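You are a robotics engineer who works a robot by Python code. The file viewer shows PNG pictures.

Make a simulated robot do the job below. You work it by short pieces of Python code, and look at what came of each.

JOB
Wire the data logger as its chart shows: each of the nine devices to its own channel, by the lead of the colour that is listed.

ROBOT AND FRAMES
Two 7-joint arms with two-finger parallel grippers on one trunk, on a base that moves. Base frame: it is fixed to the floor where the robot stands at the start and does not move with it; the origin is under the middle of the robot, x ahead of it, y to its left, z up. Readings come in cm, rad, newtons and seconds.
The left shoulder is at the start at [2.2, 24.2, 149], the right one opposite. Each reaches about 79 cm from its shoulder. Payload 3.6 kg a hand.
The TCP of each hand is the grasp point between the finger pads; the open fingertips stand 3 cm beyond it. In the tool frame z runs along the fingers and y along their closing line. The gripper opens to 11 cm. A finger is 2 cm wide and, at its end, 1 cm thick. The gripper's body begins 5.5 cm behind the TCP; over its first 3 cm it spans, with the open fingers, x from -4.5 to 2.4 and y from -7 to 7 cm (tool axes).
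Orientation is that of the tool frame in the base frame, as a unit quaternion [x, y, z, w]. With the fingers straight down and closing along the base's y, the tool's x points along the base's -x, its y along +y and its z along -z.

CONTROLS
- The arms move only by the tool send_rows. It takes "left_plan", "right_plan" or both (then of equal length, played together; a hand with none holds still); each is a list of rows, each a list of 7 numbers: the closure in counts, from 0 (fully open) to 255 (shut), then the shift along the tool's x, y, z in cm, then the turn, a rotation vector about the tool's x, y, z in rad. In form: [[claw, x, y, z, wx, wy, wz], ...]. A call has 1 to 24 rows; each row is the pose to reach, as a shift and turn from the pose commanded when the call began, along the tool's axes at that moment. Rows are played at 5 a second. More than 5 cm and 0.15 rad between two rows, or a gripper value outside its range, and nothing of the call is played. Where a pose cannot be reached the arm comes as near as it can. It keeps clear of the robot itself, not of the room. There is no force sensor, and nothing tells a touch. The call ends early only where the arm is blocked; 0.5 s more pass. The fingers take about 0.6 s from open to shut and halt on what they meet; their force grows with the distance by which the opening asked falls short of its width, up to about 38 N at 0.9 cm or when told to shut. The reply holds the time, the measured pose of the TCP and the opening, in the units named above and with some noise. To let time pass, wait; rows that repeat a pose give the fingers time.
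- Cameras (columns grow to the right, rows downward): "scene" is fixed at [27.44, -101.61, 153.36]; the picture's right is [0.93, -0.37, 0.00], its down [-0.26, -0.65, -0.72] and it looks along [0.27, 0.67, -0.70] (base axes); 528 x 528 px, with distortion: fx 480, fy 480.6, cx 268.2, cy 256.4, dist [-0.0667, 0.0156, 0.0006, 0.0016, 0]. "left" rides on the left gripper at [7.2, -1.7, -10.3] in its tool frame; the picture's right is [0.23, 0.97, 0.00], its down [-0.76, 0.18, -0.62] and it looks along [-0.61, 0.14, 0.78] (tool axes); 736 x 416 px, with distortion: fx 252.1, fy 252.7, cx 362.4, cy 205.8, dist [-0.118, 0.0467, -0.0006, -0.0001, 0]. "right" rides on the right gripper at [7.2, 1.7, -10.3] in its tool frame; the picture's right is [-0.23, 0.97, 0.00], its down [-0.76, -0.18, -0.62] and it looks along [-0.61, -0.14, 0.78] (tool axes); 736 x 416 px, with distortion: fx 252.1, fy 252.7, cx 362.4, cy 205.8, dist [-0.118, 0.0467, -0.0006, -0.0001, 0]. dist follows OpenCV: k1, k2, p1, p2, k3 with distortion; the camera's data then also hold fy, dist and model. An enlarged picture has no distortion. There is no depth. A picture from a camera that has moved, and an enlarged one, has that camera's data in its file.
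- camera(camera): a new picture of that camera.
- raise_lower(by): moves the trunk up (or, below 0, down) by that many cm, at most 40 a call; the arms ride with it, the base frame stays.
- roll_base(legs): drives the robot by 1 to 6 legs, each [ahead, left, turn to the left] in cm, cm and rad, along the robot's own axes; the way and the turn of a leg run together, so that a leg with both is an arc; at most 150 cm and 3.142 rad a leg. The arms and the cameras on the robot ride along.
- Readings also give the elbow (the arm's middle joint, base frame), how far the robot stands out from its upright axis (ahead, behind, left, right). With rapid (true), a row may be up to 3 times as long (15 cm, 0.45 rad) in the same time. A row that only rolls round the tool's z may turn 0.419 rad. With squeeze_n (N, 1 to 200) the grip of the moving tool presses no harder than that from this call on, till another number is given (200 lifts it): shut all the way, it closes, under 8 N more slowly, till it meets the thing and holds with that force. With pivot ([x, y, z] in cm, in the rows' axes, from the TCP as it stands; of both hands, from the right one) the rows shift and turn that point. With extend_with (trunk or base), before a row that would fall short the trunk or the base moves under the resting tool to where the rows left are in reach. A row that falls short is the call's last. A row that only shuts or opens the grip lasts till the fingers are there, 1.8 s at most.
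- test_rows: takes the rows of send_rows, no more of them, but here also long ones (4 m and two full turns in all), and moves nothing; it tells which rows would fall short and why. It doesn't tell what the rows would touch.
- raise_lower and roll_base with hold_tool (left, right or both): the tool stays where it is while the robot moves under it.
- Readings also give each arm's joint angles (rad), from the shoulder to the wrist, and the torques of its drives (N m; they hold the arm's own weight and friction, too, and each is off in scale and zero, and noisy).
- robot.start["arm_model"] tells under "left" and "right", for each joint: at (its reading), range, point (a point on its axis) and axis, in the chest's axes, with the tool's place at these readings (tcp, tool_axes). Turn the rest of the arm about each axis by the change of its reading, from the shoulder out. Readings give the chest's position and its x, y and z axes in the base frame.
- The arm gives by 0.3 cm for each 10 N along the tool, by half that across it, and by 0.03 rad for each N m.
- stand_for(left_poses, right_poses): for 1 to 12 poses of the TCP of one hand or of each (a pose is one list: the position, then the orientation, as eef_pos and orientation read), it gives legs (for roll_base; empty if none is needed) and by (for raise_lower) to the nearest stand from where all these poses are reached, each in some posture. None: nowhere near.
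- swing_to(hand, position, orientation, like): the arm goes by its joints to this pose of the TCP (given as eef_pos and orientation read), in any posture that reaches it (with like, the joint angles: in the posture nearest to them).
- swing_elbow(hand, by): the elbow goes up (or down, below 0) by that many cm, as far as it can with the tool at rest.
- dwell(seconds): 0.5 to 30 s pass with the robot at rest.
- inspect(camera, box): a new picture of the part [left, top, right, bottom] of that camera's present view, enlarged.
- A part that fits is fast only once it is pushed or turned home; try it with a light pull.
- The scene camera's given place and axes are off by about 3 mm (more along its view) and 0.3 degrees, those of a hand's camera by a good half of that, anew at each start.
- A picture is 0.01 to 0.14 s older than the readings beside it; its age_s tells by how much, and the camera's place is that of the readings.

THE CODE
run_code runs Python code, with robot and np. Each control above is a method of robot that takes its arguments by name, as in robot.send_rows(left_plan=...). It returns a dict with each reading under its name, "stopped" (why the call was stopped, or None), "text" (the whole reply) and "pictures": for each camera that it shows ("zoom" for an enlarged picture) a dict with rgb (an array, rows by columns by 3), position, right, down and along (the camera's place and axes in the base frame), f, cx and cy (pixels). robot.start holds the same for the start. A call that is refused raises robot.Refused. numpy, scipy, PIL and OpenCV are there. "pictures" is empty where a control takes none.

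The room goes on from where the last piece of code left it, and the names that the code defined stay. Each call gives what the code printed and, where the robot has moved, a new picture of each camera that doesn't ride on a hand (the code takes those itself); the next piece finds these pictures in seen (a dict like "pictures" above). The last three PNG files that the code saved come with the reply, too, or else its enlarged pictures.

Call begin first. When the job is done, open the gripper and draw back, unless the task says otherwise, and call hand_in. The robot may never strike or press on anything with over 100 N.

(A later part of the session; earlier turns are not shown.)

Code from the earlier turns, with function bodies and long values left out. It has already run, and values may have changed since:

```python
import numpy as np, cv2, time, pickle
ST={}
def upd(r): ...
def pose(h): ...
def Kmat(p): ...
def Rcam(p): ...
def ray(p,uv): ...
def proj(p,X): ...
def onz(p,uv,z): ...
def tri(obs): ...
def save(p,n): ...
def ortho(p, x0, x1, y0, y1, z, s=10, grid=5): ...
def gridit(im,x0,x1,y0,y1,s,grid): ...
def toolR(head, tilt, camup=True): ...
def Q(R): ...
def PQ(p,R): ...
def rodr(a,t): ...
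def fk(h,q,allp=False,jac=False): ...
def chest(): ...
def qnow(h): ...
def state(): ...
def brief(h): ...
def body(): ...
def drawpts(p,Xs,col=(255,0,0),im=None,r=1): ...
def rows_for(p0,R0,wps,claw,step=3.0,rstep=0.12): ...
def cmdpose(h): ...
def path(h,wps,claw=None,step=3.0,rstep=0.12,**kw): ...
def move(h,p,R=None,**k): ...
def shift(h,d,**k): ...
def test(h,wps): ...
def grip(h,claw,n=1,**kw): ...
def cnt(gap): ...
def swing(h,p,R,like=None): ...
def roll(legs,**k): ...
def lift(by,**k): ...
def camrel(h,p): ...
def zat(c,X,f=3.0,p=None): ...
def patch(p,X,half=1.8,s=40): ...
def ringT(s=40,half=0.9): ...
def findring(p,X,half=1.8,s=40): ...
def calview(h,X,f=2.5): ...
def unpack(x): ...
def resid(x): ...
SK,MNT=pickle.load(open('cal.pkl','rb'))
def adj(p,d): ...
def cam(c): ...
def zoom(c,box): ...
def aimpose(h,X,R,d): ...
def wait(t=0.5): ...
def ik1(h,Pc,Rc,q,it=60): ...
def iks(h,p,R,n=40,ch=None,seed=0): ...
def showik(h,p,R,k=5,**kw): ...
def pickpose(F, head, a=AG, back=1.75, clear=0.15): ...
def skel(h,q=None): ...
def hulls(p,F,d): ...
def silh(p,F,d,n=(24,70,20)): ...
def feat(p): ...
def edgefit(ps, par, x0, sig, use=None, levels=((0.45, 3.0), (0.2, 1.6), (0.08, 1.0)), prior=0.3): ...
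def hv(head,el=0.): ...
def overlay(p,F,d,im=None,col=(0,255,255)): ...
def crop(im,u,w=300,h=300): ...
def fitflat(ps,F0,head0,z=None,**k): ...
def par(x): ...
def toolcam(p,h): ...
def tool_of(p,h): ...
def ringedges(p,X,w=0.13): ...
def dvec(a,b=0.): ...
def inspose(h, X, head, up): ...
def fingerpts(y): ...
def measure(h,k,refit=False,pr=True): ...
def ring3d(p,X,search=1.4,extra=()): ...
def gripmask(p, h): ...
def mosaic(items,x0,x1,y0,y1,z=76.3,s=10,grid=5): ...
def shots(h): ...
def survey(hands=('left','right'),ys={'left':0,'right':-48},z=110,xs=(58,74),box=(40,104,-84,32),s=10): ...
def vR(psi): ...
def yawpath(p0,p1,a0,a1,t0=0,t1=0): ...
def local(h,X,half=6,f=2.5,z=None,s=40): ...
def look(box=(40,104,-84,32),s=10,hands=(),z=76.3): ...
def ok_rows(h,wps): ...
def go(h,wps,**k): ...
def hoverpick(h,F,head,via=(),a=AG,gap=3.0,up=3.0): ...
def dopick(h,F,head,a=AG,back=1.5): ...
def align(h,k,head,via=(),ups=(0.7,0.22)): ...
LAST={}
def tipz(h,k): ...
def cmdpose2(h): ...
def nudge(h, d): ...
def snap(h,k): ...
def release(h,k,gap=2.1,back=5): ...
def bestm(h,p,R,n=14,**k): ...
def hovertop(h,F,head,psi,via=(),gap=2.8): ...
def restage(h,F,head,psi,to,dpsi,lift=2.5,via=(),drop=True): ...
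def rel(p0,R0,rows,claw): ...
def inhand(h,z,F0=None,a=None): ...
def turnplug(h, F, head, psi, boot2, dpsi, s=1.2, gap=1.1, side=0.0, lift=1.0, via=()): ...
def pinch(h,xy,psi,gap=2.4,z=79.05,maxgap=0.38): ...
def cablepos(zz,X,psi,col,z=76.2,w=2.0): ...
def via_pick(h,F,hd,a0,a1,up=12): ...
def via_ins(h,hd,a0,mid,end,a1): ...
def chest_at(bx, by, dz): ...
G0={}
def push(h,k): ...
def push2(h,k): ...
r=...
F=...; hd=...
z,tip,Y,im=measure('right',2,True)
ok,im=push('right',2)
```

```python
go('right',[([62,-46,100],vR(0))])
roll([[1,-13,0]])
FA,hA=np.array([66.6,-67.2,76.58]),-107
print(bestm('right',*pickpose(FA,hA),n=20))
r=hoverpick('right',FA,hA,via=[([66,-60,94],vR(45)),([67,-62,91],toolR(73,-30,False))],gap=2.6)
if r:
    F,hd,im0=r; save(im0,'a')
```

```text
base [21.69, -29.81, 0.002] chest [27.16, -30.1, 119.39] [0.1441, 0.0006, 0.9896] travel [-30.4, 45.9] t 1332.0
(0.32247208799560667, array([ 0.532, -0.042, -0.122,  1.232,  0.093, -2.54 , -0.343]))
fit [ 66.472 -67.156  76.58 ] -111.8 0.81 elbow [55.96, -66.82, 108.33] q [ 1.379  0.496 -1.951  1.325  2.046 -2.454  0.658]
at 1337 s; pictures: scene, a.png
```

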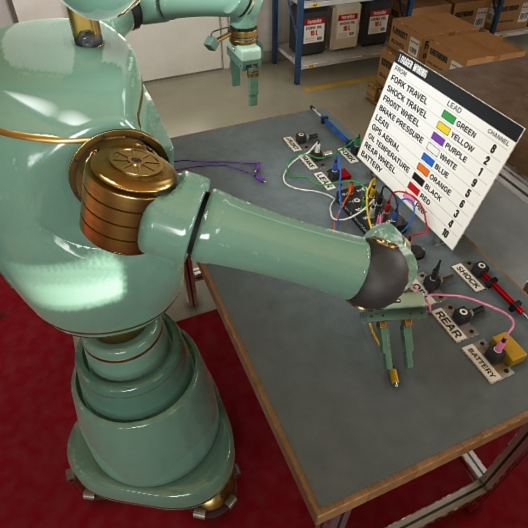

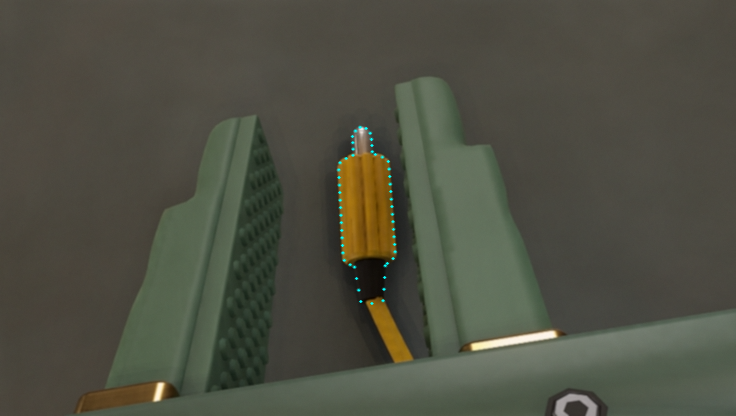

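```python
im=dopick('right',F,hd); save(im,'a'); brief('right')
if 1.05<ST['right_finger_gap']<1.25:
    P=cmdpose('right')[0]; p,R=inspose('right',SK['SHOCK'],25,1.5)
    ok=go('right',[(P+[0,1,6],toolR(hd,38,True)),([69,-58,92],toolR(55,-5,False)),([74,-54,97],toolR(25,20,False))],step=1.8)
    if ok:
        r=lift(-6,hold_tool='both')
        im=align('right','SHOCK',25,[([86,-54,96],R),(p+[0,0,7]-2*hv(25),R)])
        if im is not None: save(im,'b'); save(zat('right',SK['SHOCK']+[0,0,1],1.8)['rgb'][::-1,::-1],'c')
```

```text
corner z 0.05 0.10 gap 1.17/1.17 inhand [0.441 0.02  3.828] ds -0.05 score 0.53
right p [ 67.63 -63.91  80.79] z [-0.303 -0.761 -0.574] x [-0.212 -0.533  0.819] gap 1.17 q [ 1.361  0.466 -1.944  1.23   2.08  -2.435  0.661] elbow [56.18, -65.95, 107.9]
base [21.69, -29.8, 0.002] chest [29.19, -30.18, 113.74] [0.2003, 0.0003, 0.9797] travel [-24.4, 51.9] t 1348.0
inhand [0.442 0.023 3.831] 0.57
tip-map [-0.113 -0.124  1.466] tip-ring [-0.135 -0.023  1.434] 72 766.33 tool-cmd [-0.102 -0.109 -0.024]
tip-map [ 0.14  -0.118  0.794] tip-ring [ 0.039 -0.022  0.685] 65 764.89 tool-cmd [ 0.014 -0.125  0.037]
tip-map [0.026 0.007 0.239] tip-ring [0.024 0.046 0.197] 48 766.52 tool-cmd [-0.052 -0.035 -0.052]
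elbow [59.62, -61.63, 102.39] q [ 1.379  0.328 -1.114  0.703  1.456 -1.033  0.115]
at 1354 s; pictures: scene, a.png, b.png, c.png
```

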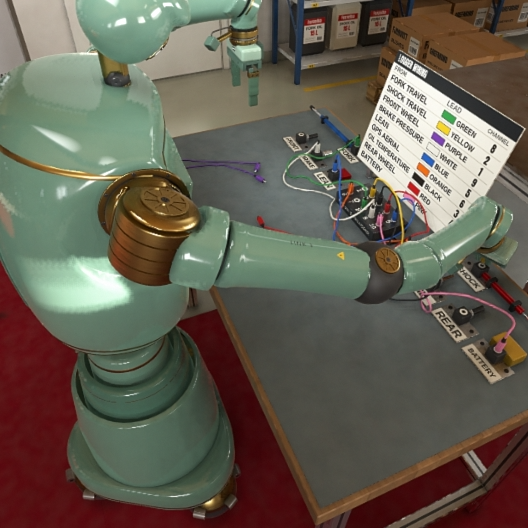

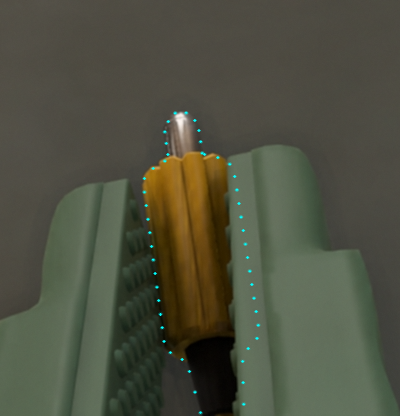

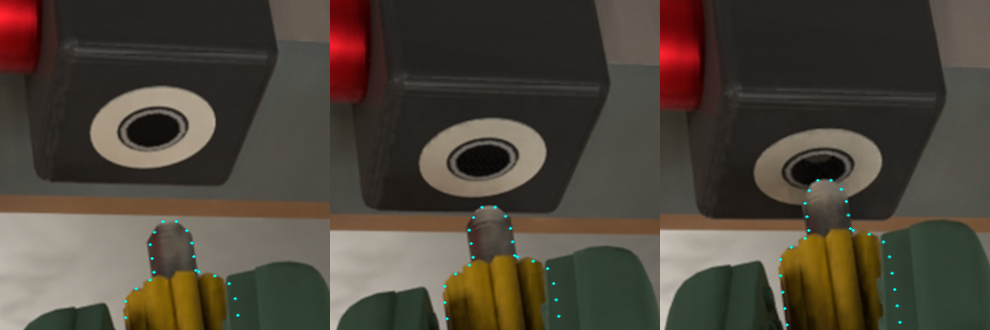

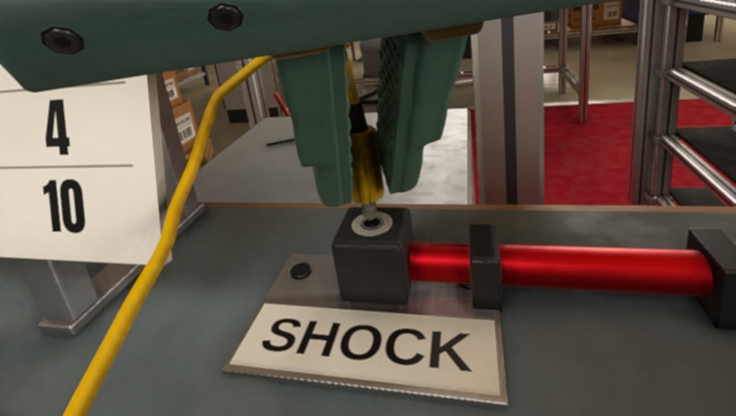

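```python
ok,im=push('right','SHOCK'); print(ok); save(im,'a')
if ok:
    a=release('right','SHOCK'); P,R=cmdpose('right'); go('right',[(P-3*R[:,2]+[0,0,8],R),([74,-58,100],toolR(10,15,False))]); grip('right',0); wait()
    z1=zat('right',SK['REAR']+[2,3,2],2.2); save(z1['rgb'][::-1,::-1],'b')
    lift(6,hold_tool='both'); go('right',[([64,-36,102],vR(0))]); roll([[-2,6,0]]); wait()
    it=shots('right'); go('right',[([58,-22,98],vR(0))]); wait(); it+=shots('right'); save(mosaic(it,52,88,-50,-4,s=14),'c')
```

```text
enter [-0.157 -0.075 -0.232] give [-0.016 -0.074  0.157]
push [-0.089 -0.031 -0.384] give [ 0.034 -0.034  0.547] gap 1.17
push [-0.007 -0.172 -0.608] give [ 0.124 -0.174  0.627] gap 1.17
push [-0.035 -0.048 -0.955] give [ 0.074 -0.074  0.517] gap 1.17
pull [-0.027 -0.065 -0.952] give [ 0.114 -0.064 -0.2  ]
True
base [21.69, -29.8, 0.002] chest [27.11, -30.07, 119.42] [0.1454, 0.0003, 0.9894] travel [-30.4, 45.9] t 1368.5
base [20.42, -23.55, -0.003] chest [25.13, -24.04, 119.27] [0.1455, 0.0008, 0.9894] travel [-30.3, 46.0] t 1372.1
at 1374 s; pictures: scene, a.png, b.png, c.png
```

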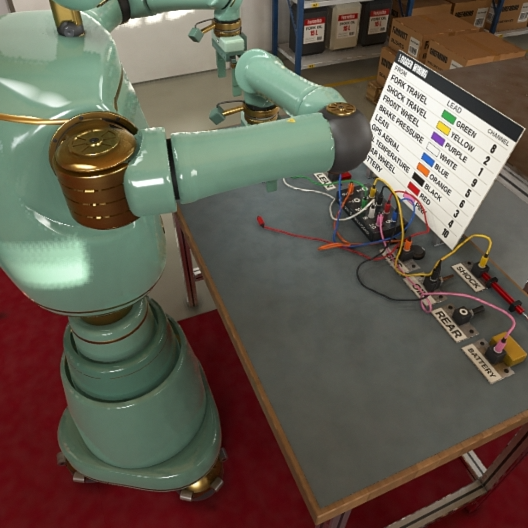

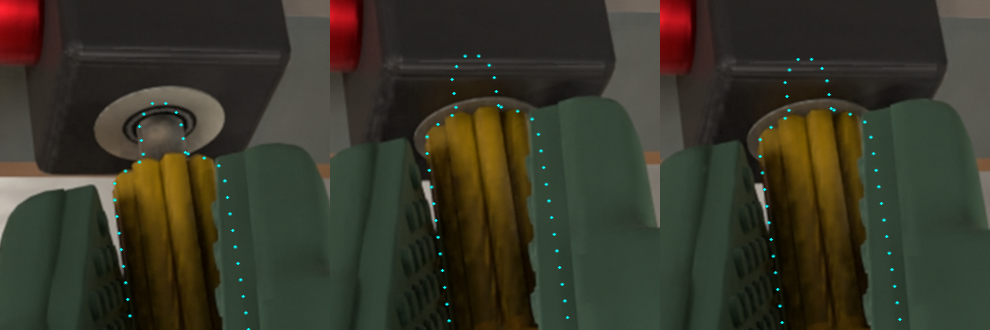

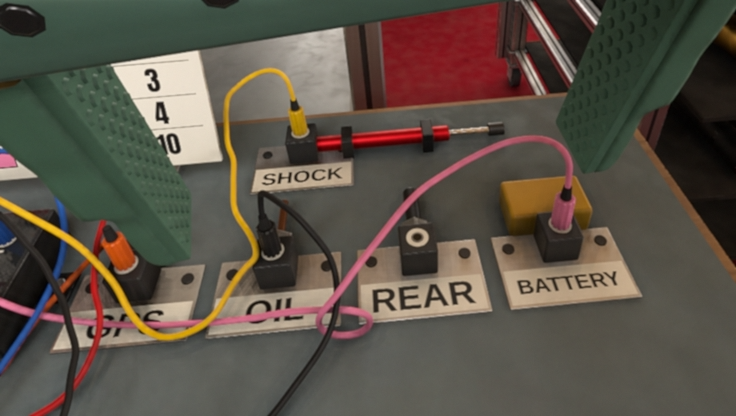

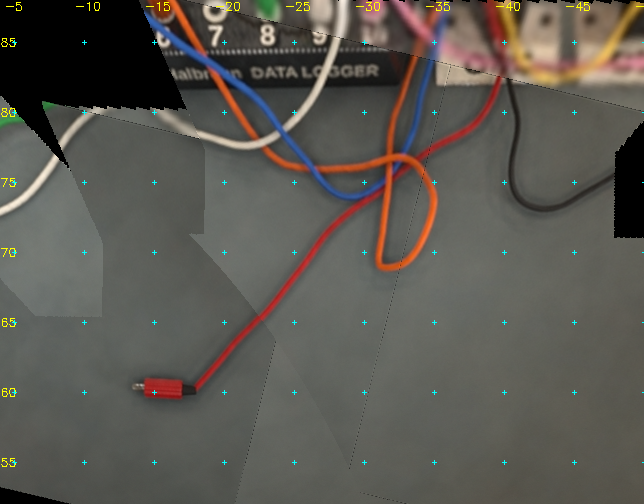

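```python
FA,hA=np.array([60.3,-14.4,76.58]),88
r=hoverpick('right',FA,hA,via=[([64,-28,93],vR(-30)),([62,-23,90],toolR(-65,-35,False))],gap=2.6)
if r:
    F,hd,im0=r
    im=dopick('right',F,hd); save(np.hstack([im0[:,168:568],im]),'a'); brief('right')
```

```text
fit [ 60.106 -14.386  76.58 ] 86.2 0.78 elbow [48.97, -58.96, 98.88] q [ 0.969  0.447 -1.487  1.672  1.499 -0.59   2.702]
corner z -0.06 -0.08 gap 1.16/1.16 inhand [0.363 0.018 3.691] ds -0.20 score 0.50
right p [ 60.18 -17.75  80.78] z [ 0.056  0.821 -0.568] x [0.037 0.567 0.823] gap 1.16 q [ 0.937  0.449 -1.477  1.667  1.447 -0.565  2.728] elbow [48.41, -59.05, 98.06]
at 1385 s; pictures: scene, a.png
```

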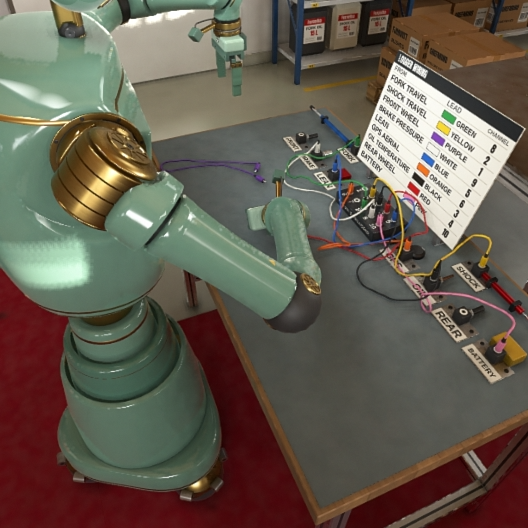

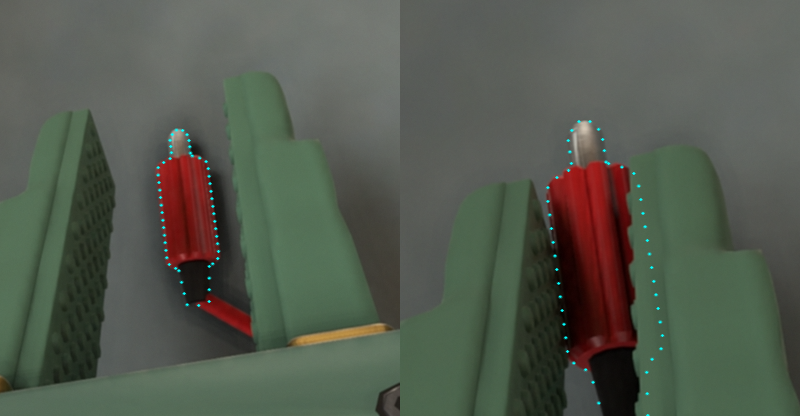

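```python
ok=go('right',[([55,-30,81],toolR(100,52,True)),([55,-46,81.5],toolR(115,42,True)),([60,-56,83],toolR(125,25,True))],step=1.8); print(ok); brief('right')
go('left',[([66,-16,98],toolR(-60,20,False))]); wait(); save(zat('left',[72,-40,78],2.2)['rgb'][::-1,::-1],'a')
```

```text
True
right p [ 59.96 -55.99  82.96] z [-0.239  0.348 -0.906] x [-0.523  0.741  0.423] gap 1.16 q [ 1.148  1.129 -1.436  1.693  2.171 -1.497  1.841] elbow [40.77, -75.37, 110.42]
at 1394 s; pictures: scene, a.png
```

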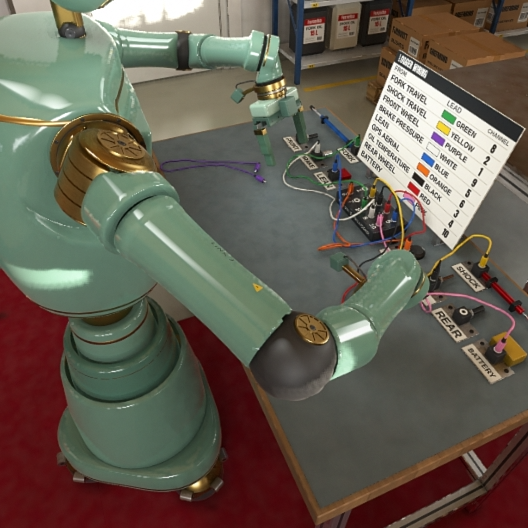

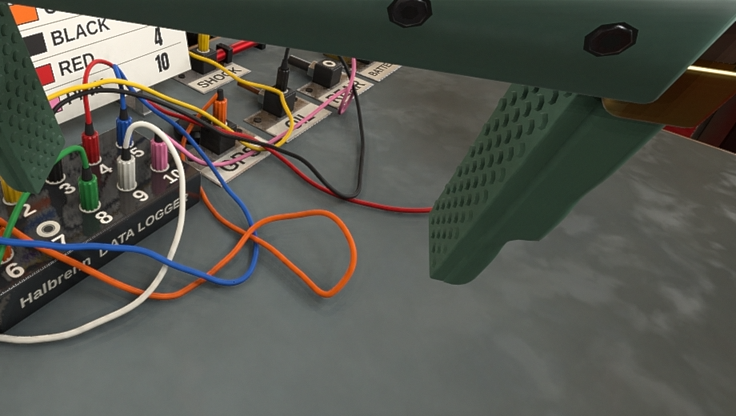

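```python
def mask(p,f):
    v=p['rgb'].astype(float); return f(v[...,0],v[...,1],v[...,2]).astype(np.uint8)
pinkf=lambda r,g,b:(r>120)&(r-g>35)&(b-g>5)&(g>55)
zs=zat('scene',[85,-61,82],4)
def carve(ps,f,xs,ys,zs_):
    G=np.stack(np.meshgrid(xs,ys,zs_,indexing='ij'),-1).reshape(-1,3); ok=np.ones(len(G),bool)
    for p in ps:
        m=mask(p,f); u=np.round(proj(p,G)).astype(int); ins=(u[:,0]>=0)&(u[:,0]<m.shape[1])&(u[:,1]>=0)&(u[:,1]<m.shape[0])
        o=np.zeros(len(G),bool); o[ins]=m[u[ins,1],u[ins,0]]>0; ok&=o
    return G[ok]
V=carve([z1,zs],pinkf,np.arange(76,94,.2),np.arange(-70,-53,.2),np.arange(78,92,.2))
for y in range(-68,-54,1):
    k=np.abs(V[:,1]-y)<.3
    if k.any(): print(y,V[k].mean(0),V[k].std(0))
save(zs,'a')
```

```text
-68 [ 89.156 -67.981  85.113] [0.474 0.161 0.415]
-67 [ 88.413 -66.961  85.867] [1.714 0.163 1.527]
-66 [ 89.021 -65.998  84.977] [3.536 0.163 3.179]
-65 [ 90.963 -65.017  82.937] [1.559 0.163 1.551]
-64 [ 90.002 -64.004  83.398] [1.104 0.167 1.046]
-63 [ 89.402 -63.014  83.416] [0.878 0.164 0.823]
-62 [ 88.696 -62.009  83.441] [0.802 0.164 0.744]
-61 [ 88.17  -60.998  83.273] [0.801 0.165 0.737]
-60 [ 87.237 -60.007  83.426] [0.707 0.16  0.65 ]
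-59 [ 86.238 -59.008  83.449] [0.609 0.164 0.468]
-58 [ 84.989 -57.995  83.319] [0.57  0.161 0.422]
-57 [ 84.    -57.003  82.858] [0.501 0.163 0.377]
-56 [ 81.355 -56.023  80.976] [1.324 0.16  1.499]
-55 [ 81.45  -54.999  80.593] [0.907 0.162 1.398]
at 1394 s; pictures: a.png
```

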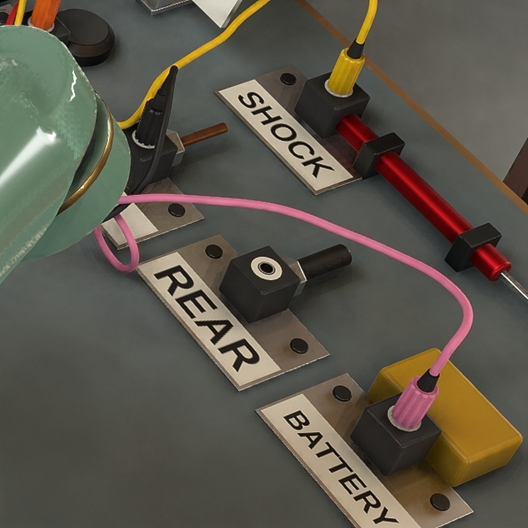

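```python
p,R=inspose('right',SK['REAR'],25,1.2)
wps=[([63,-58,86],toolR(-40,0,False)),([68,-62,87],toolR(10,20,False)),(p-7*hv(25)+[0,0,0.3],R),(p-3*hv(25),R),(p,R)]
if ok_rows('right',wps+[(p-[0,0,3],R)]):
    path('right',wps[:3],step=2); path('right',wps[3:],step=0.9); ims=[]
    z,tip,Y,im=measure('right','REAR',True); ims.append(im)
    for up in (0.7,0.22):
        T=SK['REAR'] if Y is None else Y; d=T+[0,0,up]-tip; assert np.abs(d[:2]).max()<0.6
        shift('right',d,step=1); z,tip,Y,im=measure('right','REAR'); ims.append(im)
    LAST['right']=(tip,Y); save(np.hstack(ims),'a'); save(zat('right',SK['REAR']+[0,0,1],1.8)['rgb'][::-1,::-1],'b')
```

```text
inhand [0.37  0.015 3.702] 0.47
tip-map [0.022 0.1   1.22 ] tip-ring [0.037 0.113 1.208] 72 765.93 tool-cmd [-0.019  0.108  0.018]
tip-map [0.031 0.009 0.761] tip-ring [ 0.011 -0.015  0.69 ] 72 765.56 tool-cmd [0.038 0.124 0.07 ]
tip-map [0.034 0.013 0.272] tip-ring [0.01  0.023 0.198] 64 765.91 tool-cmd [0.053 0.108 0.051]
at 1405 s; pictures: scene, a.png, b.png
```

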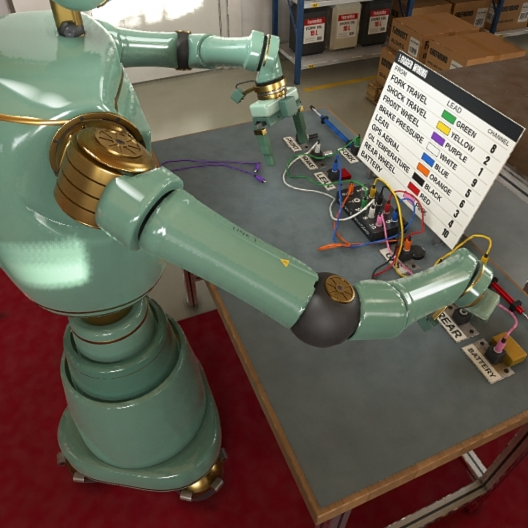

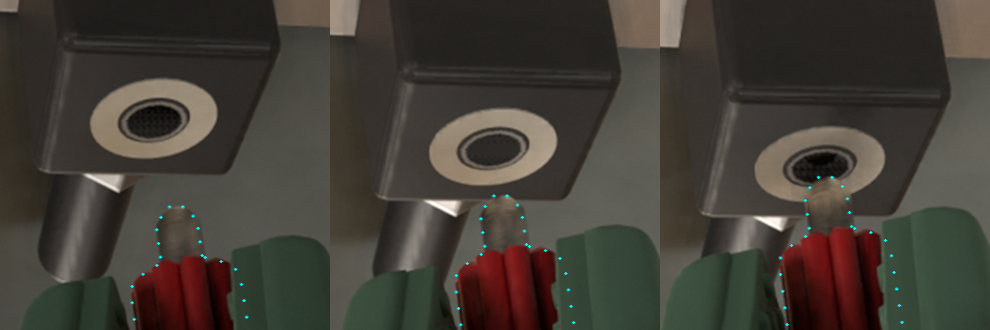

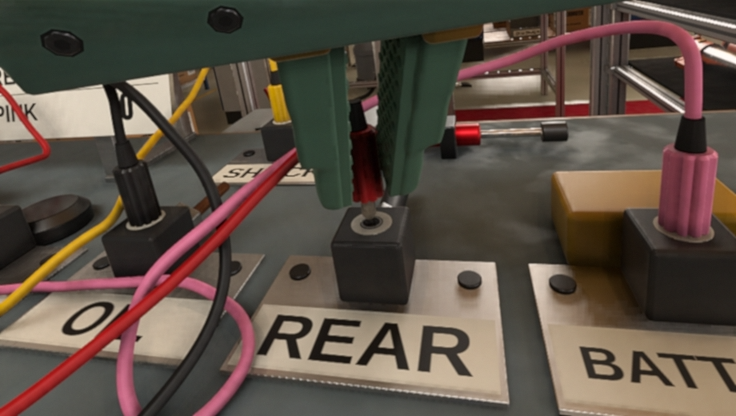

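```python
ok,im=push('right','REAR'); print(ok); save(im,'a')
if ok:
    a=release('right','REAR'); save(a,'b'); P,R=cmdpose('right'); go('right',[(P-6*R[:,2]+[-3,-1,2],R),([62,-62,100],toolR(10,10,False))]); grip('right',0)
    go('left',[([62,6,96],vR(0))]); wait(); it=shots('left'); save(mosaic(it,54,84,-8,24,s=18,grid=2),'c')
```

```text
enter [-0.068  0.029 -0.265] give [ 0.03  -0.027  0.068]
push [-0.112 -0.018 -0.346] give [-0.03  -0.087  0.528] gap 1.16
push [-0.092 -0.108 -0.746] give [-0.01  -0.177  0.428] gap 1.16
push [-0.072 -0.096 -0.964] give [-0.    -0.157  0.458] gap 1.16
push [-0.076 -0.095 -0.959] give [-0.01  -0.167  0.658] gap 1.16
pull [-0.075 -0.093 -0.958] give [ 0.03  -0.147 -0.2  ]
True
at 1422 s; pictures: scene, a.png, b.png, c.png
```

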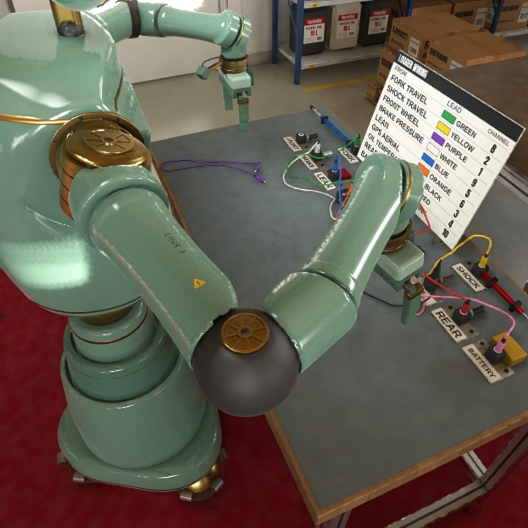

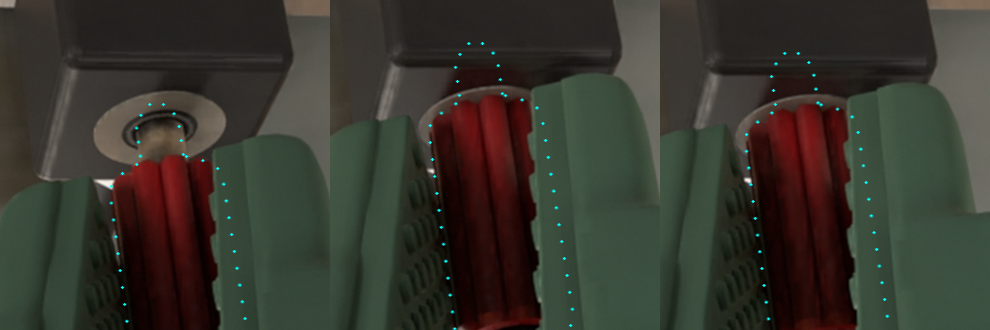

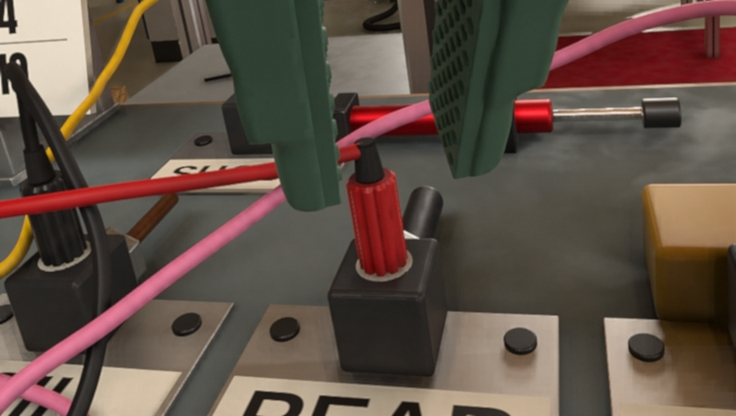

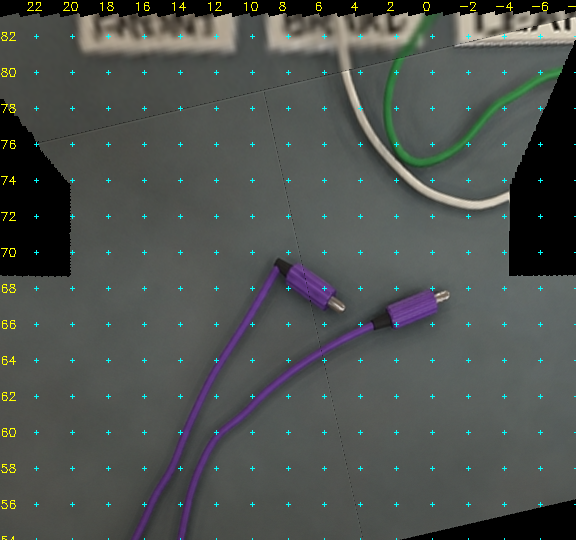

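```python
go('left',[([62,2,98],vR(0))]); roll([[1,13,0]]); lift(-4,hold_tool='both')
FB,hB=np.array([67.3,5.7,76.58]),-125
print(bestm('left',*pickpose(FB,hB),n=20))
r=hoverpick('left',FB,hB,via=[([68,12,93],vR(25)),([69,10,90],toolR(50,-32,False))],gap=2.4)
if r:
    F,hd,im0=r; save(im0,'a')
```

```text
base [20.8, -10.97, 0.001] chest [26.19, -10.93, 119.5] [0.1447, 0.001, 0.9895] travel [-30.4, 45.9] t 1424.0
base [20.79, -11.02, -0.0] chest [27.47, -11.12, 115.57] [0.1811, 0.0001, 0.9835] travel [-26.4, 49.9] t 1425.3
(0.4145356831311573, array([ 0.871,  0.408, -0.522,  0.972,  2.448, -2.435,  2.174]))
fit [67.22  5.76 76.58] -125.7 0.62 elbow [52.09, 30.0, 100.95] q [ 1.175  0.66  -1.286  1.091  2.747 -1.895  1.836]
at 1429 s; pictures: scene, a.png
```

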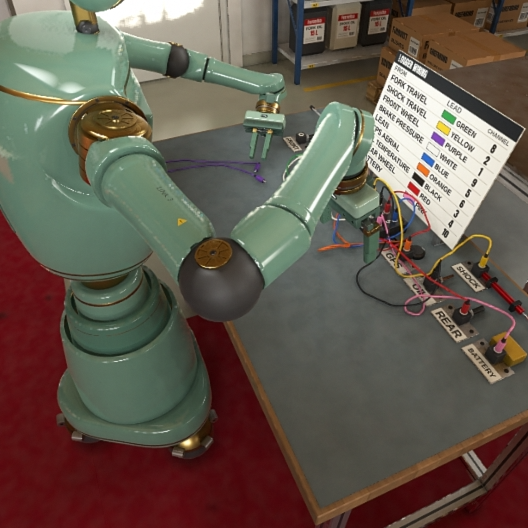

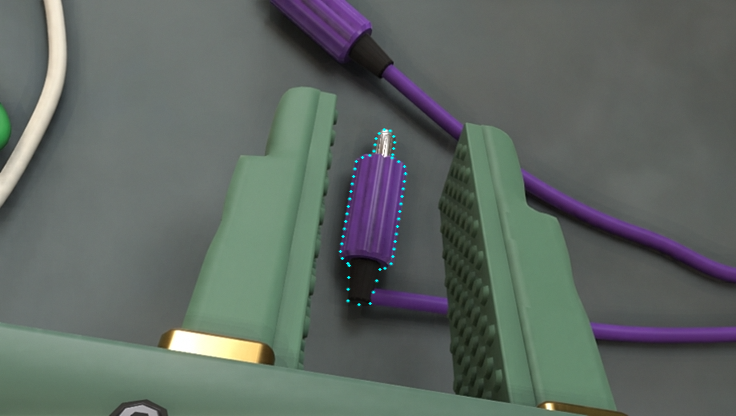

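```python
im=dopick('left',F,hd); save(im,'a'); brief('left')
if 1.05<ST['left_finger_gap']<1.25:
    P=cmdpose('left')[0]; p,R=inspose('left',SK[1],-28,1.5)
    go('right',[([60,-52,102],vR(10))])
    via=[(P+[0,0,6],toolR(hd,38,True)),([69,4,93],toolR(25,-5,False)),([75,-7,96],toolR(-25,20,False)),(p+[0,0,8]-3*hv(-28),R)]
    im=align('left',1,-28,via)
    if im is not None: save(im,'b'); save(zat('left',SK[1]+[0,0,1],2.0)['rgb'][::-1,::-1],'c')
```

```text
corner z 0.13 0.14 gap 1.16/1.15 inhand [ 0.484 -0.007  3.954] ds 0.08 score 0.62
left p [69.16  8.53 80.85] z [-0.487 -0.66  -0.572] x [-0.341 -0.459  0.82 ] gap 1.15 q [ 1.126  0.621 -1.19   1.056  2.709 -1.981  1.874] elbow [51.76, 28.97, 99.7]
inhand [0.497 0.003 3.972] 0.41
tip-map [0.144 0.022 1.538] tip-ring None 0 None tool-cmd [ 0.132 -0.001  0.06 ]
tip-map [-0.176  0.062  0.764] tip-ring None 0 None tool-cmd [-0.043  0.058  0.125]
tip-map [ 0.021 -0.085 -0.023] tip-ring [ 0.07  -0.013  0.109] 53 760.85 tool-cmd [-0.027 -0.027 -0.119]
elbow [57.04, 9.87, 100.66] q [ 1.243 -0.017 -1.157  0.969  0.998 -1.208  0.78 ]
at 1445 s; pictures: scene, a.png, b.png, c.png
```

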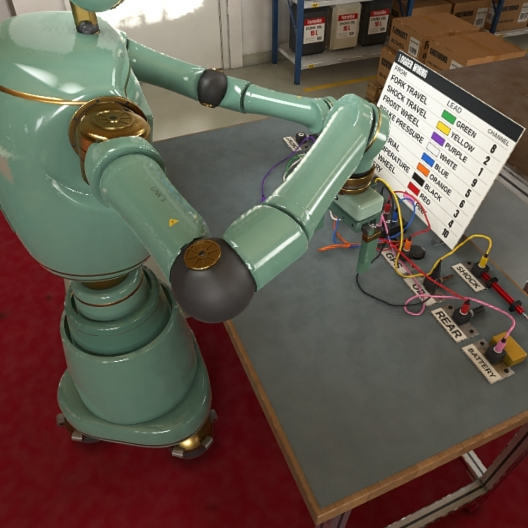

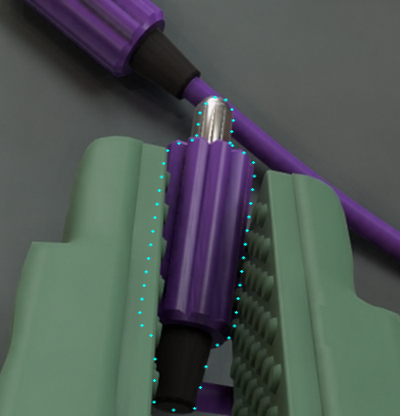

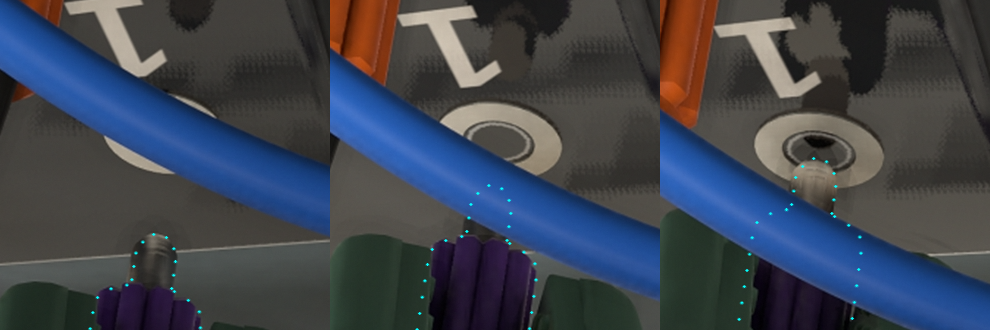

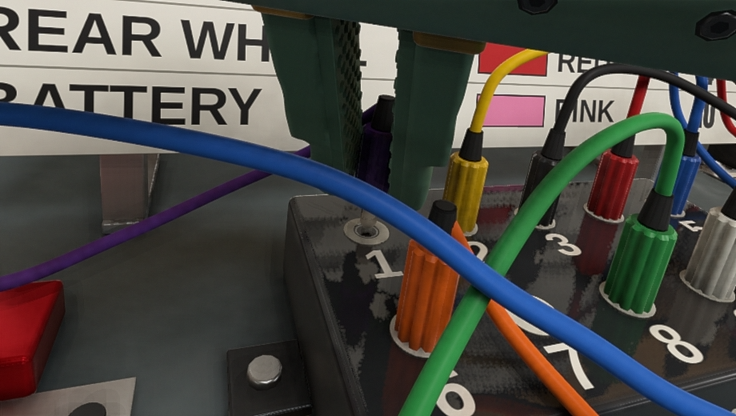

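```python
ok,im=push('left',1); print(ok); save(im,'a')
if ok:
    a=release('left',1,gap=1.95); save(a,'b'); P,R=cmdpose('left'); go('left',[(P-4*R[:,2]+[0,0,7],R),([70,2,102],toolR(0,5,False))]); grip('left',0); wait()
    it=shots('left'); go('left',[([58,5,98],vR(0))]); wait(); it+=shots('left'); save(mosaic(it,48,100,-22,26,s=13),'c')
```

```text
enter [-0.017  0.088 -0.268] give [-0.03   0.087  0.209]
push [ 0.024  0.025 -0.453] give [-0.     0.027  0.569] gap 1.14
push [-0.046  0.025 -0.813] give [-0.07   0.027  0.509] gap 1.14
pull [-0.063  0.01  -0.809] give [-0.02   0.007 -0.19 ]
True
at 1459 s; pictures: scene, a.png, b.png, c.png
```

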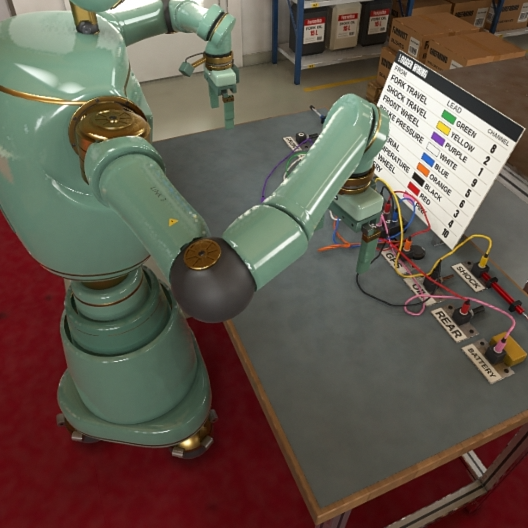

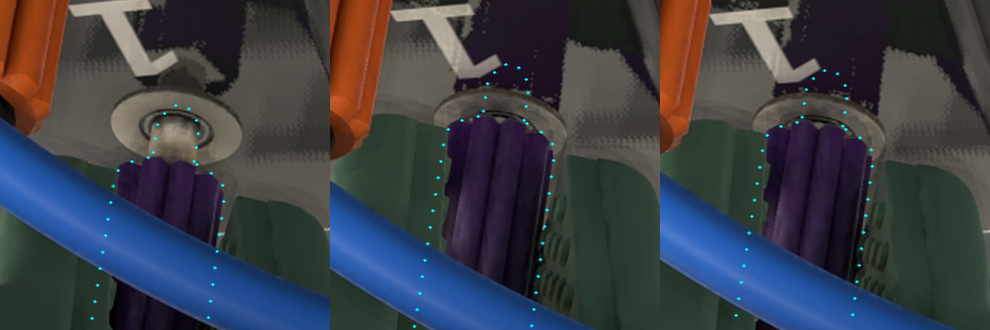

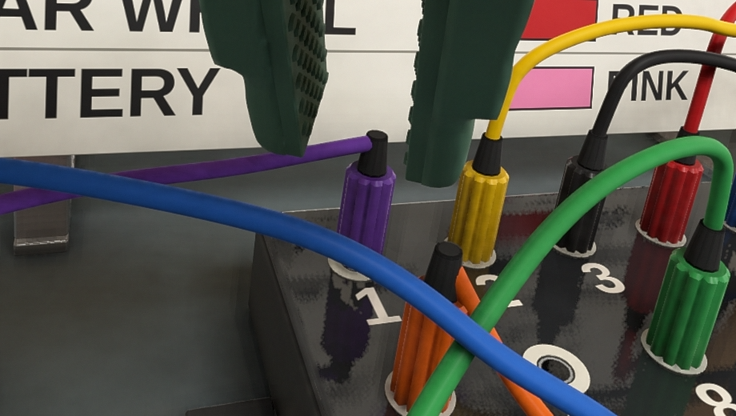

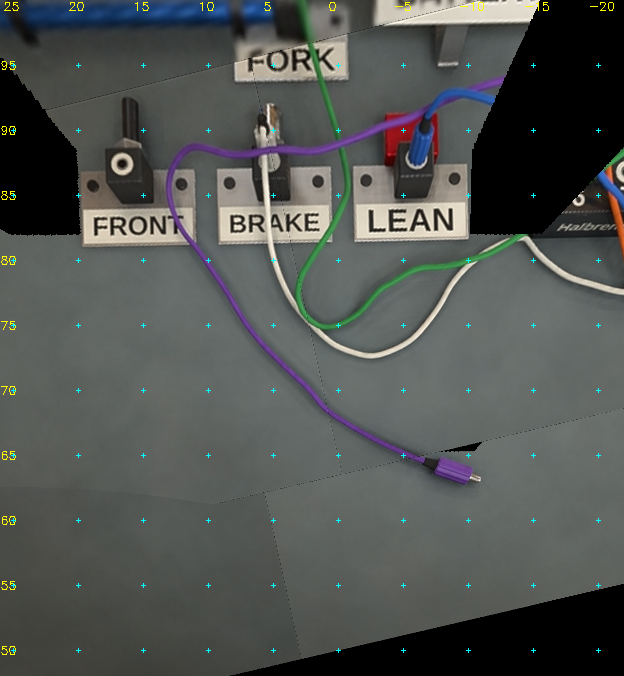

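```python
p,R=inspose('left',SK[1],-28,-0.78)
ok=go('left',[([72,-4,99],toolR(-25,20,False)),(p-9*R[:,2]+[0,0,5],R),(p-5*R[:,2],R),(p-2.2*R[:,2],R)],claw=cnt(2.1),step=2); wait()
a=zat('left',SK[1]+[0,0,1.2],4)
Pt,Rt=tool_of(a,'left'); e=Pt-cmdpose('left')[0]; print(e)
save(a['rgb'][::-1,::-1],'a')
```

```text
[ 0.059 -0.034  0.105]
at 1465 s; pictures: scene, a.png
```

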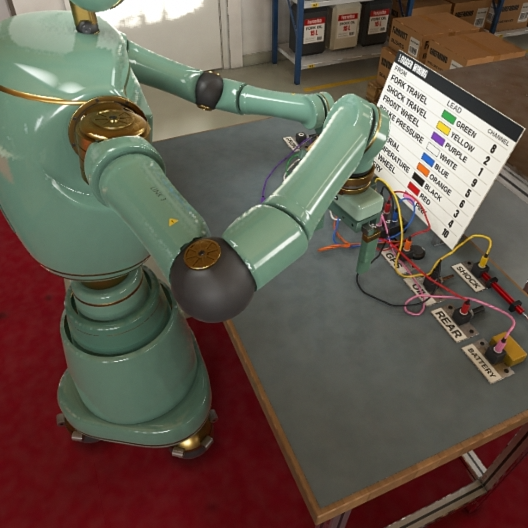

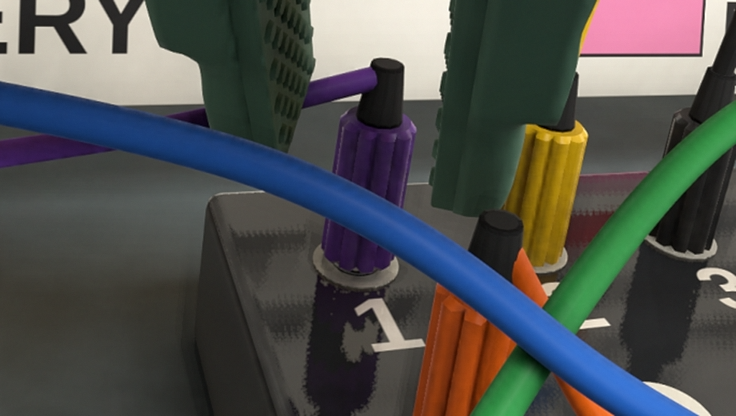

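```python
move('left',p-e+[0,0,0.12],R,step=0.7); wait(); print(grip('left',255)); wait()
t,g0=tipz('left',1); print(t,g0); ims=[snap('left',1)]
for dz in (0.45,0.25,0.2,0.15):
    nudge('left',[0,0,-dz]); wait(); t,g=tipz('left',1); print(t,g-g0,ST['left_finger_gap'])
ims.append(snap('left',1))
nudge('left',[0,0,(g-g0)[2]+0.22]); wait(); t2,g2=tipz('left',1); print('pull',t2,g2-g0); ims.append(snap('left',1))
nudge('left',[(g2-g0)[0],(g2-g0)[1],-0.22]); save(np.hstack(ims),'a')
```

```text
1.15
[-0.029  0.172 -0.709] [0.019 0.143 0.051]
[-0.019  0.085 -0.708] [-0.02 -0.09  0.44] 1.14
[-0.045  0.102 -0.99 ] [-0.06 -0.06  0.4 ] 1.14
[-0.047  0.099 -0.995] [-0.07 -0.05  0.59] 1.14
[-0.028  0.094 -1.007] [-0.07 -0.05  0.72] 1.14
pull [-0.047  0.105 -1.006] [ 0.   -0.07 -0.18]
at 1474 s; pictures: scene, a.png
```

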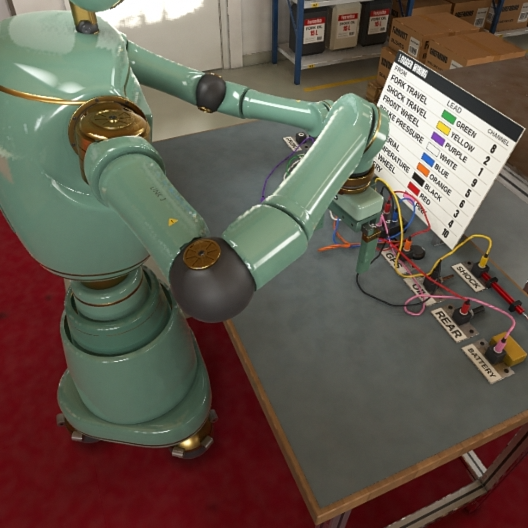

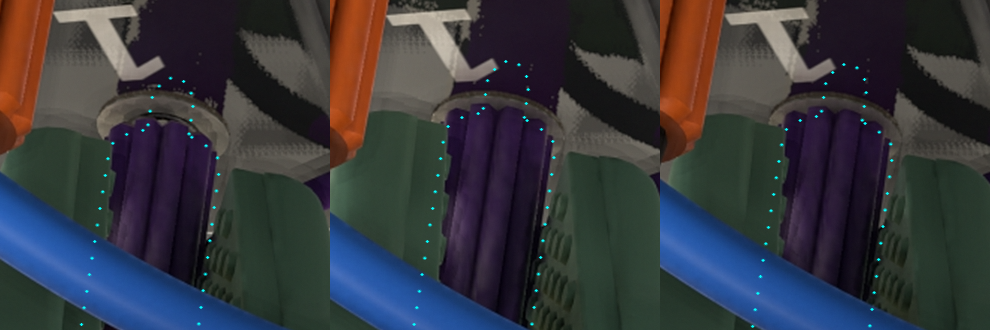

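```python
a=release('left',1,gap=1.95); P,R=cmdpose('left'); go('left',[(P-4*R[:,2]+[0,0,7],R),([68,0,100],toolR(0,5,False))])
FA,hA=np.array([63.3,-10.2,76.58]),-105
r=hoverpick('left',FA,hA,via=[([66,0,94],vR(30)),([65,-4,90],toolR(60,-32,False))],gap=2.6)
if r:
    F,hd,im0=r
    im=dopick('left',F,hd); save(np.hstack([im0[:,168:568],im]),'a'); brief('left')
    if 1.05<ST['left_finger_gap']<1.25:
        P=cmdpose('left')[0]; p,R=inspose('left',SK['FRONT'],-15,1.5)
        via=[(P+[0,1,5],toolR(hd,40,True)),([62,4,88],toolR(40,-5,False)),([66,18,88],toolR(-5,20,False)),(p+[0,0,2]-5*hv(-15),R)]
        im=align('left','FRONT',-15,via)
        if im is not None: save(im,'b')
```

```text
fit [63.279 -9.887 76.58 ] -108.9 0.59 elbow [47.23, 27.87, 93.33] q [ 0.824  0.572 -0.988  1.639  2.077 -1.325  2.297]
corner z 0.03 0.12 gap 1.14/1.14 inhand [ 0.475 -0.017  3.877] ds 0.01 score 0.44
left p [64.3  -6.71 80.76] z [-0.27  -0.771 -0.576] x [-0.193 -0.543  0.817] gap 1.14 q [ 0.834  0.539 -0.983  1.569  2.135 -1.419  2.244] elbow [47.54, 26.9, 93.53]
inhand [ 0.477 -0.023  3.88 ] 0.35
tip-map [0.093 0.066 1.584] tip-ring [ 0.042 -0.054  1.58 ] 72 762.76 tool-cmd [0.083 0.064 0.084]
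tip-map [-0.075  0.136  0.766] tip-ring [-0.089  0.098  0.708] 72 766.21 tool-cmd [-0.033  0.093  0.148]
tip-map [0.187 0.016 0.075] tip-ring [ 0.15  -0.063  0.141] 61 760.7 tool-cmd [ 0.141  0.072 -0.055]
elbow [48.49, 33.31, 100.25] q [ 1.038  0.791 -1.018  1.545  1.168 -1.161  0.744]
at 1498 s; pictures: scene, a.png, b.png
```

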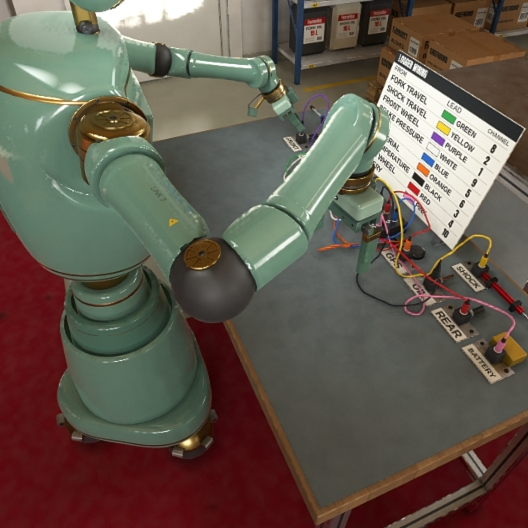

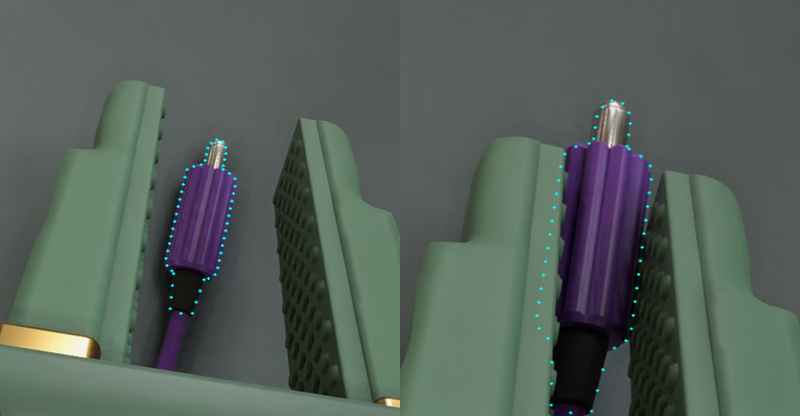

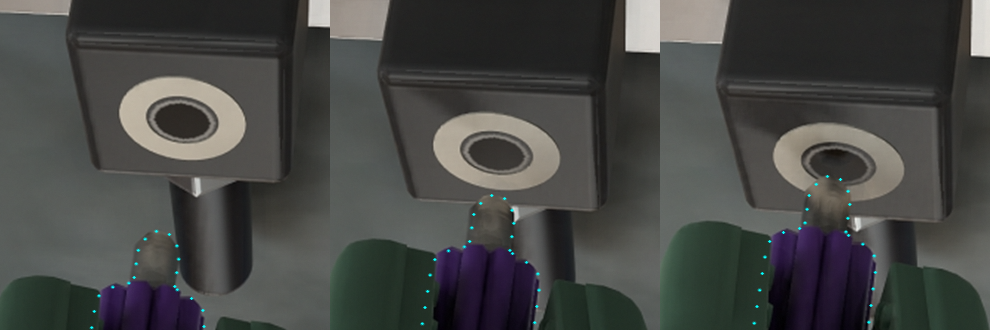

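```python
def push2(h,k):
    g0=G0[h]; seated=False; ims=[]; prev=None
    for dz in (0.55,0.3,0.25,0.15,0.15,0.15):
        if not nudge(h,[0,0,-dz]): break
        wait(); t,g=tipz(h,k); print('push',t,'give',g-g0,'gap',ST[h+'_finger_gap'])
        if prev is not None and t[2]<-0.82 and abs(t[2]-prev)<0.07 and (g-g0)[2]>0.65: seated=True; break
        prev=t[2]
        if (g-g0)[2]>1.0: break
    ims.append(snap(h,k))
    nudge(h,[0,0,(g-g0)[2]+0.22]); wait(); t2,g2=tipz(h,k); print('pull',t2,'give',g2-g0); ims.append(snap(h,k))
    nudge(h,[(g2-g0)[0],(g2-g0)[1],-0.22])
    return seated and t2[2]<-0.8,np.hstack(ims)
tip,Y=LAST['left']; shift('left',0.7*(Y+[0,0,0.25]-tip)); z,tip,Y,im=measure('left','FRONT'); LAST['left']=(tip,Y)
ok,im=push('left','FRONT'); print(ok); save(im,'a')
if ok:
    a=release('left','FRONT'); save(a,'b')
```

```text
tip-map [0.026 0.023 0.239] tip-ring [-0.002  0.011  0.264] 61 762.17 tool-cmd [0.084 0.042 0.033]
enter [-0.012  0.113 -0.323] give [0.018 0.061 0.254]
push [-0.014  0.161 -0.526] give [-0.002  0.101  0.594] gap 1.14
push [ 0.008  0.122 -0.92 ] give [0.028 0.061 0.504] gap 1.13
push [ 0.02   0.218 -0.923] give [0.018 0.141 0.744] gap 1.13
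pull [-0.054  0.098 -0.904] give [ 0.018  0.011 -0.17 ]
True
at 1507 s; pictures: scene, a.png, b.png
```

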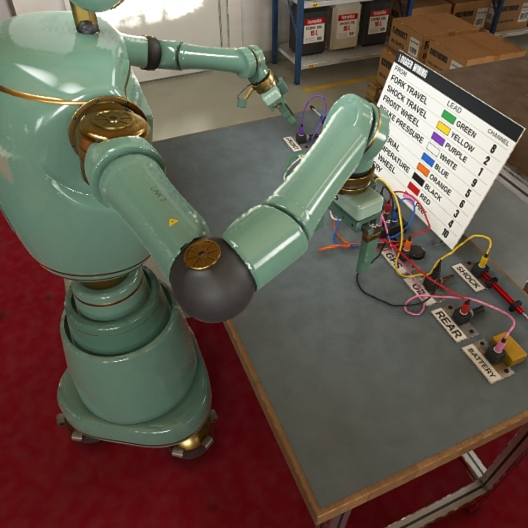

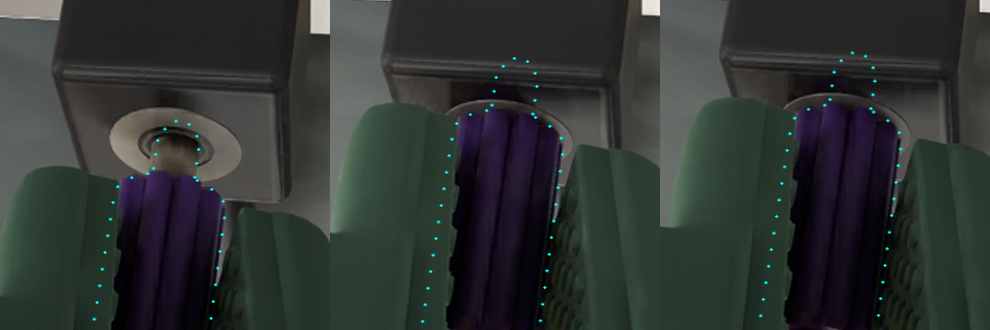

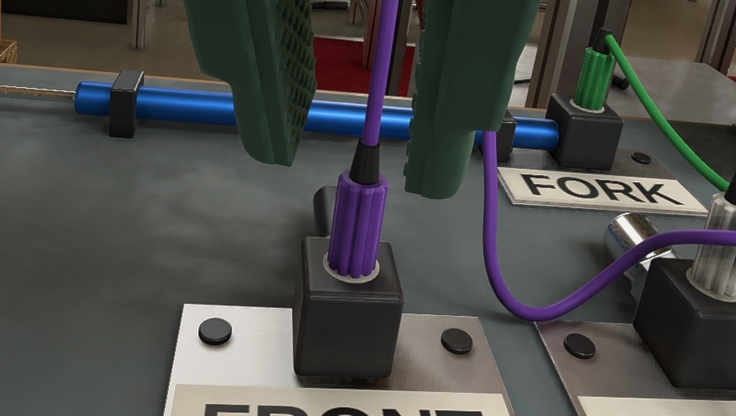

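```python
P,R=cmdpose('left'); print(P)
r=go('left',[(P-5*R[:,2]+np.array([-2,0,4]),R),(np.array([66,12,100.]),vR(0))])
grip('left',0)
print(brief('left')); print(brief('right'))
import inspect as _i
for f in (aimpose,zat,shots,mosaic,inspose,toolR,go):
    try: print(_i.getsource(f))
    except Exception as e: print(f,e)
```

```text
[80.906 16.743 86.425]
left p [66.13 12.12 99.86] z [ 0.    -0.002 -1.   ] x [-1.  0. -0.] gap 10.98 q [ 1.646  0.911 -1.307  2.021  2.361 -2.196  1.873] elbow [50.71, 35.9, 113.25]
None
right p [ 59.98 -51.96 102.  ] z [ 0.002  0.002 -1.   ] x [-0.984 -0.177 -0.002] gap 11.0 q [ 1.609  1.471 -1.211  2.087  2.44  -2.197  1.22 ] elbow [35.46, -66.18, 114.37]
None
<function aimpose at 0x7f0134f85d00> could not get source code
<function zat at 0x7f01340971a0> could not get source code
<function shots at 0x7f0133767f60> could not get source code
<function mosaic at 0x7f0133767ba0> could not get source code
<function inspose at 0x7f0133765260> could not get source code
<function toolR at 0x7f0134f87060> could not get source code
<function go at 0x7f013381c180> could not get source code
at 1511 s; pictures: scene
```

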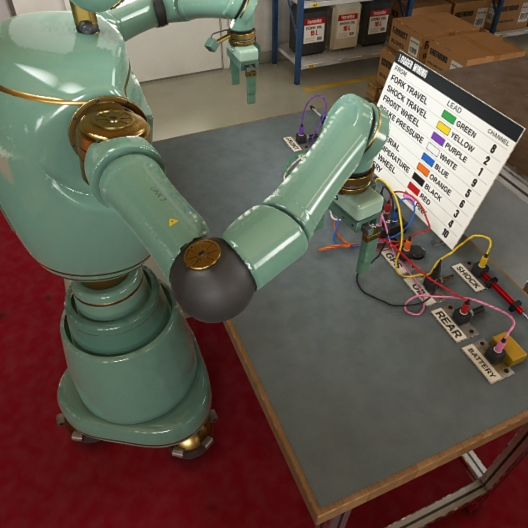

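```python
R=toolR(0,35,False)
p=aimpose('left',SK['BRAKE'],R,38); print(p, p+3*R[:,2])
r=go('left',[(p,R)]); wait()
c=cam('left'); 
save(c['rgb'][::-1,::-1].copy(),'a')
def tile(h,keys,f=6,n=2,up=1.0):
    ims=[]
    c=cam(h)
    for k in keys:
        z=zat(h,SK[k]+np.array([0,0,up]),f,c)
        u=proj(z,SK[k]+np.array([0,0,up])); im=z['rgb']; H,W=im.shape[:2]
        x0=int(np.clip(u[0]-H/2,0,W-H)); t=im[:,x0:x0+H][::-1,::-1].copy()
        t=cv2.resize(t,(480,480),interpolation=cv2.INTER_CUBIC)
        cv2.putText(t,str(k),(5,25),0,0.8,(255,255,0),2); ims.append(t)
    while len(ims)%n: ims.append(np.zeros_like(ims[0]))
    return np.vstack([np.hstack(ims[i:i+n]) for i in range(0,len(ims),n)])
save(tile('left',['FRONT','BRAKE','LEAN','FORK']),'b')
```

```text
[64.069  2.641 92.147] [65.79   2.641 89.689]
at 1513 s; pictures: scene, a.png, b.png
```

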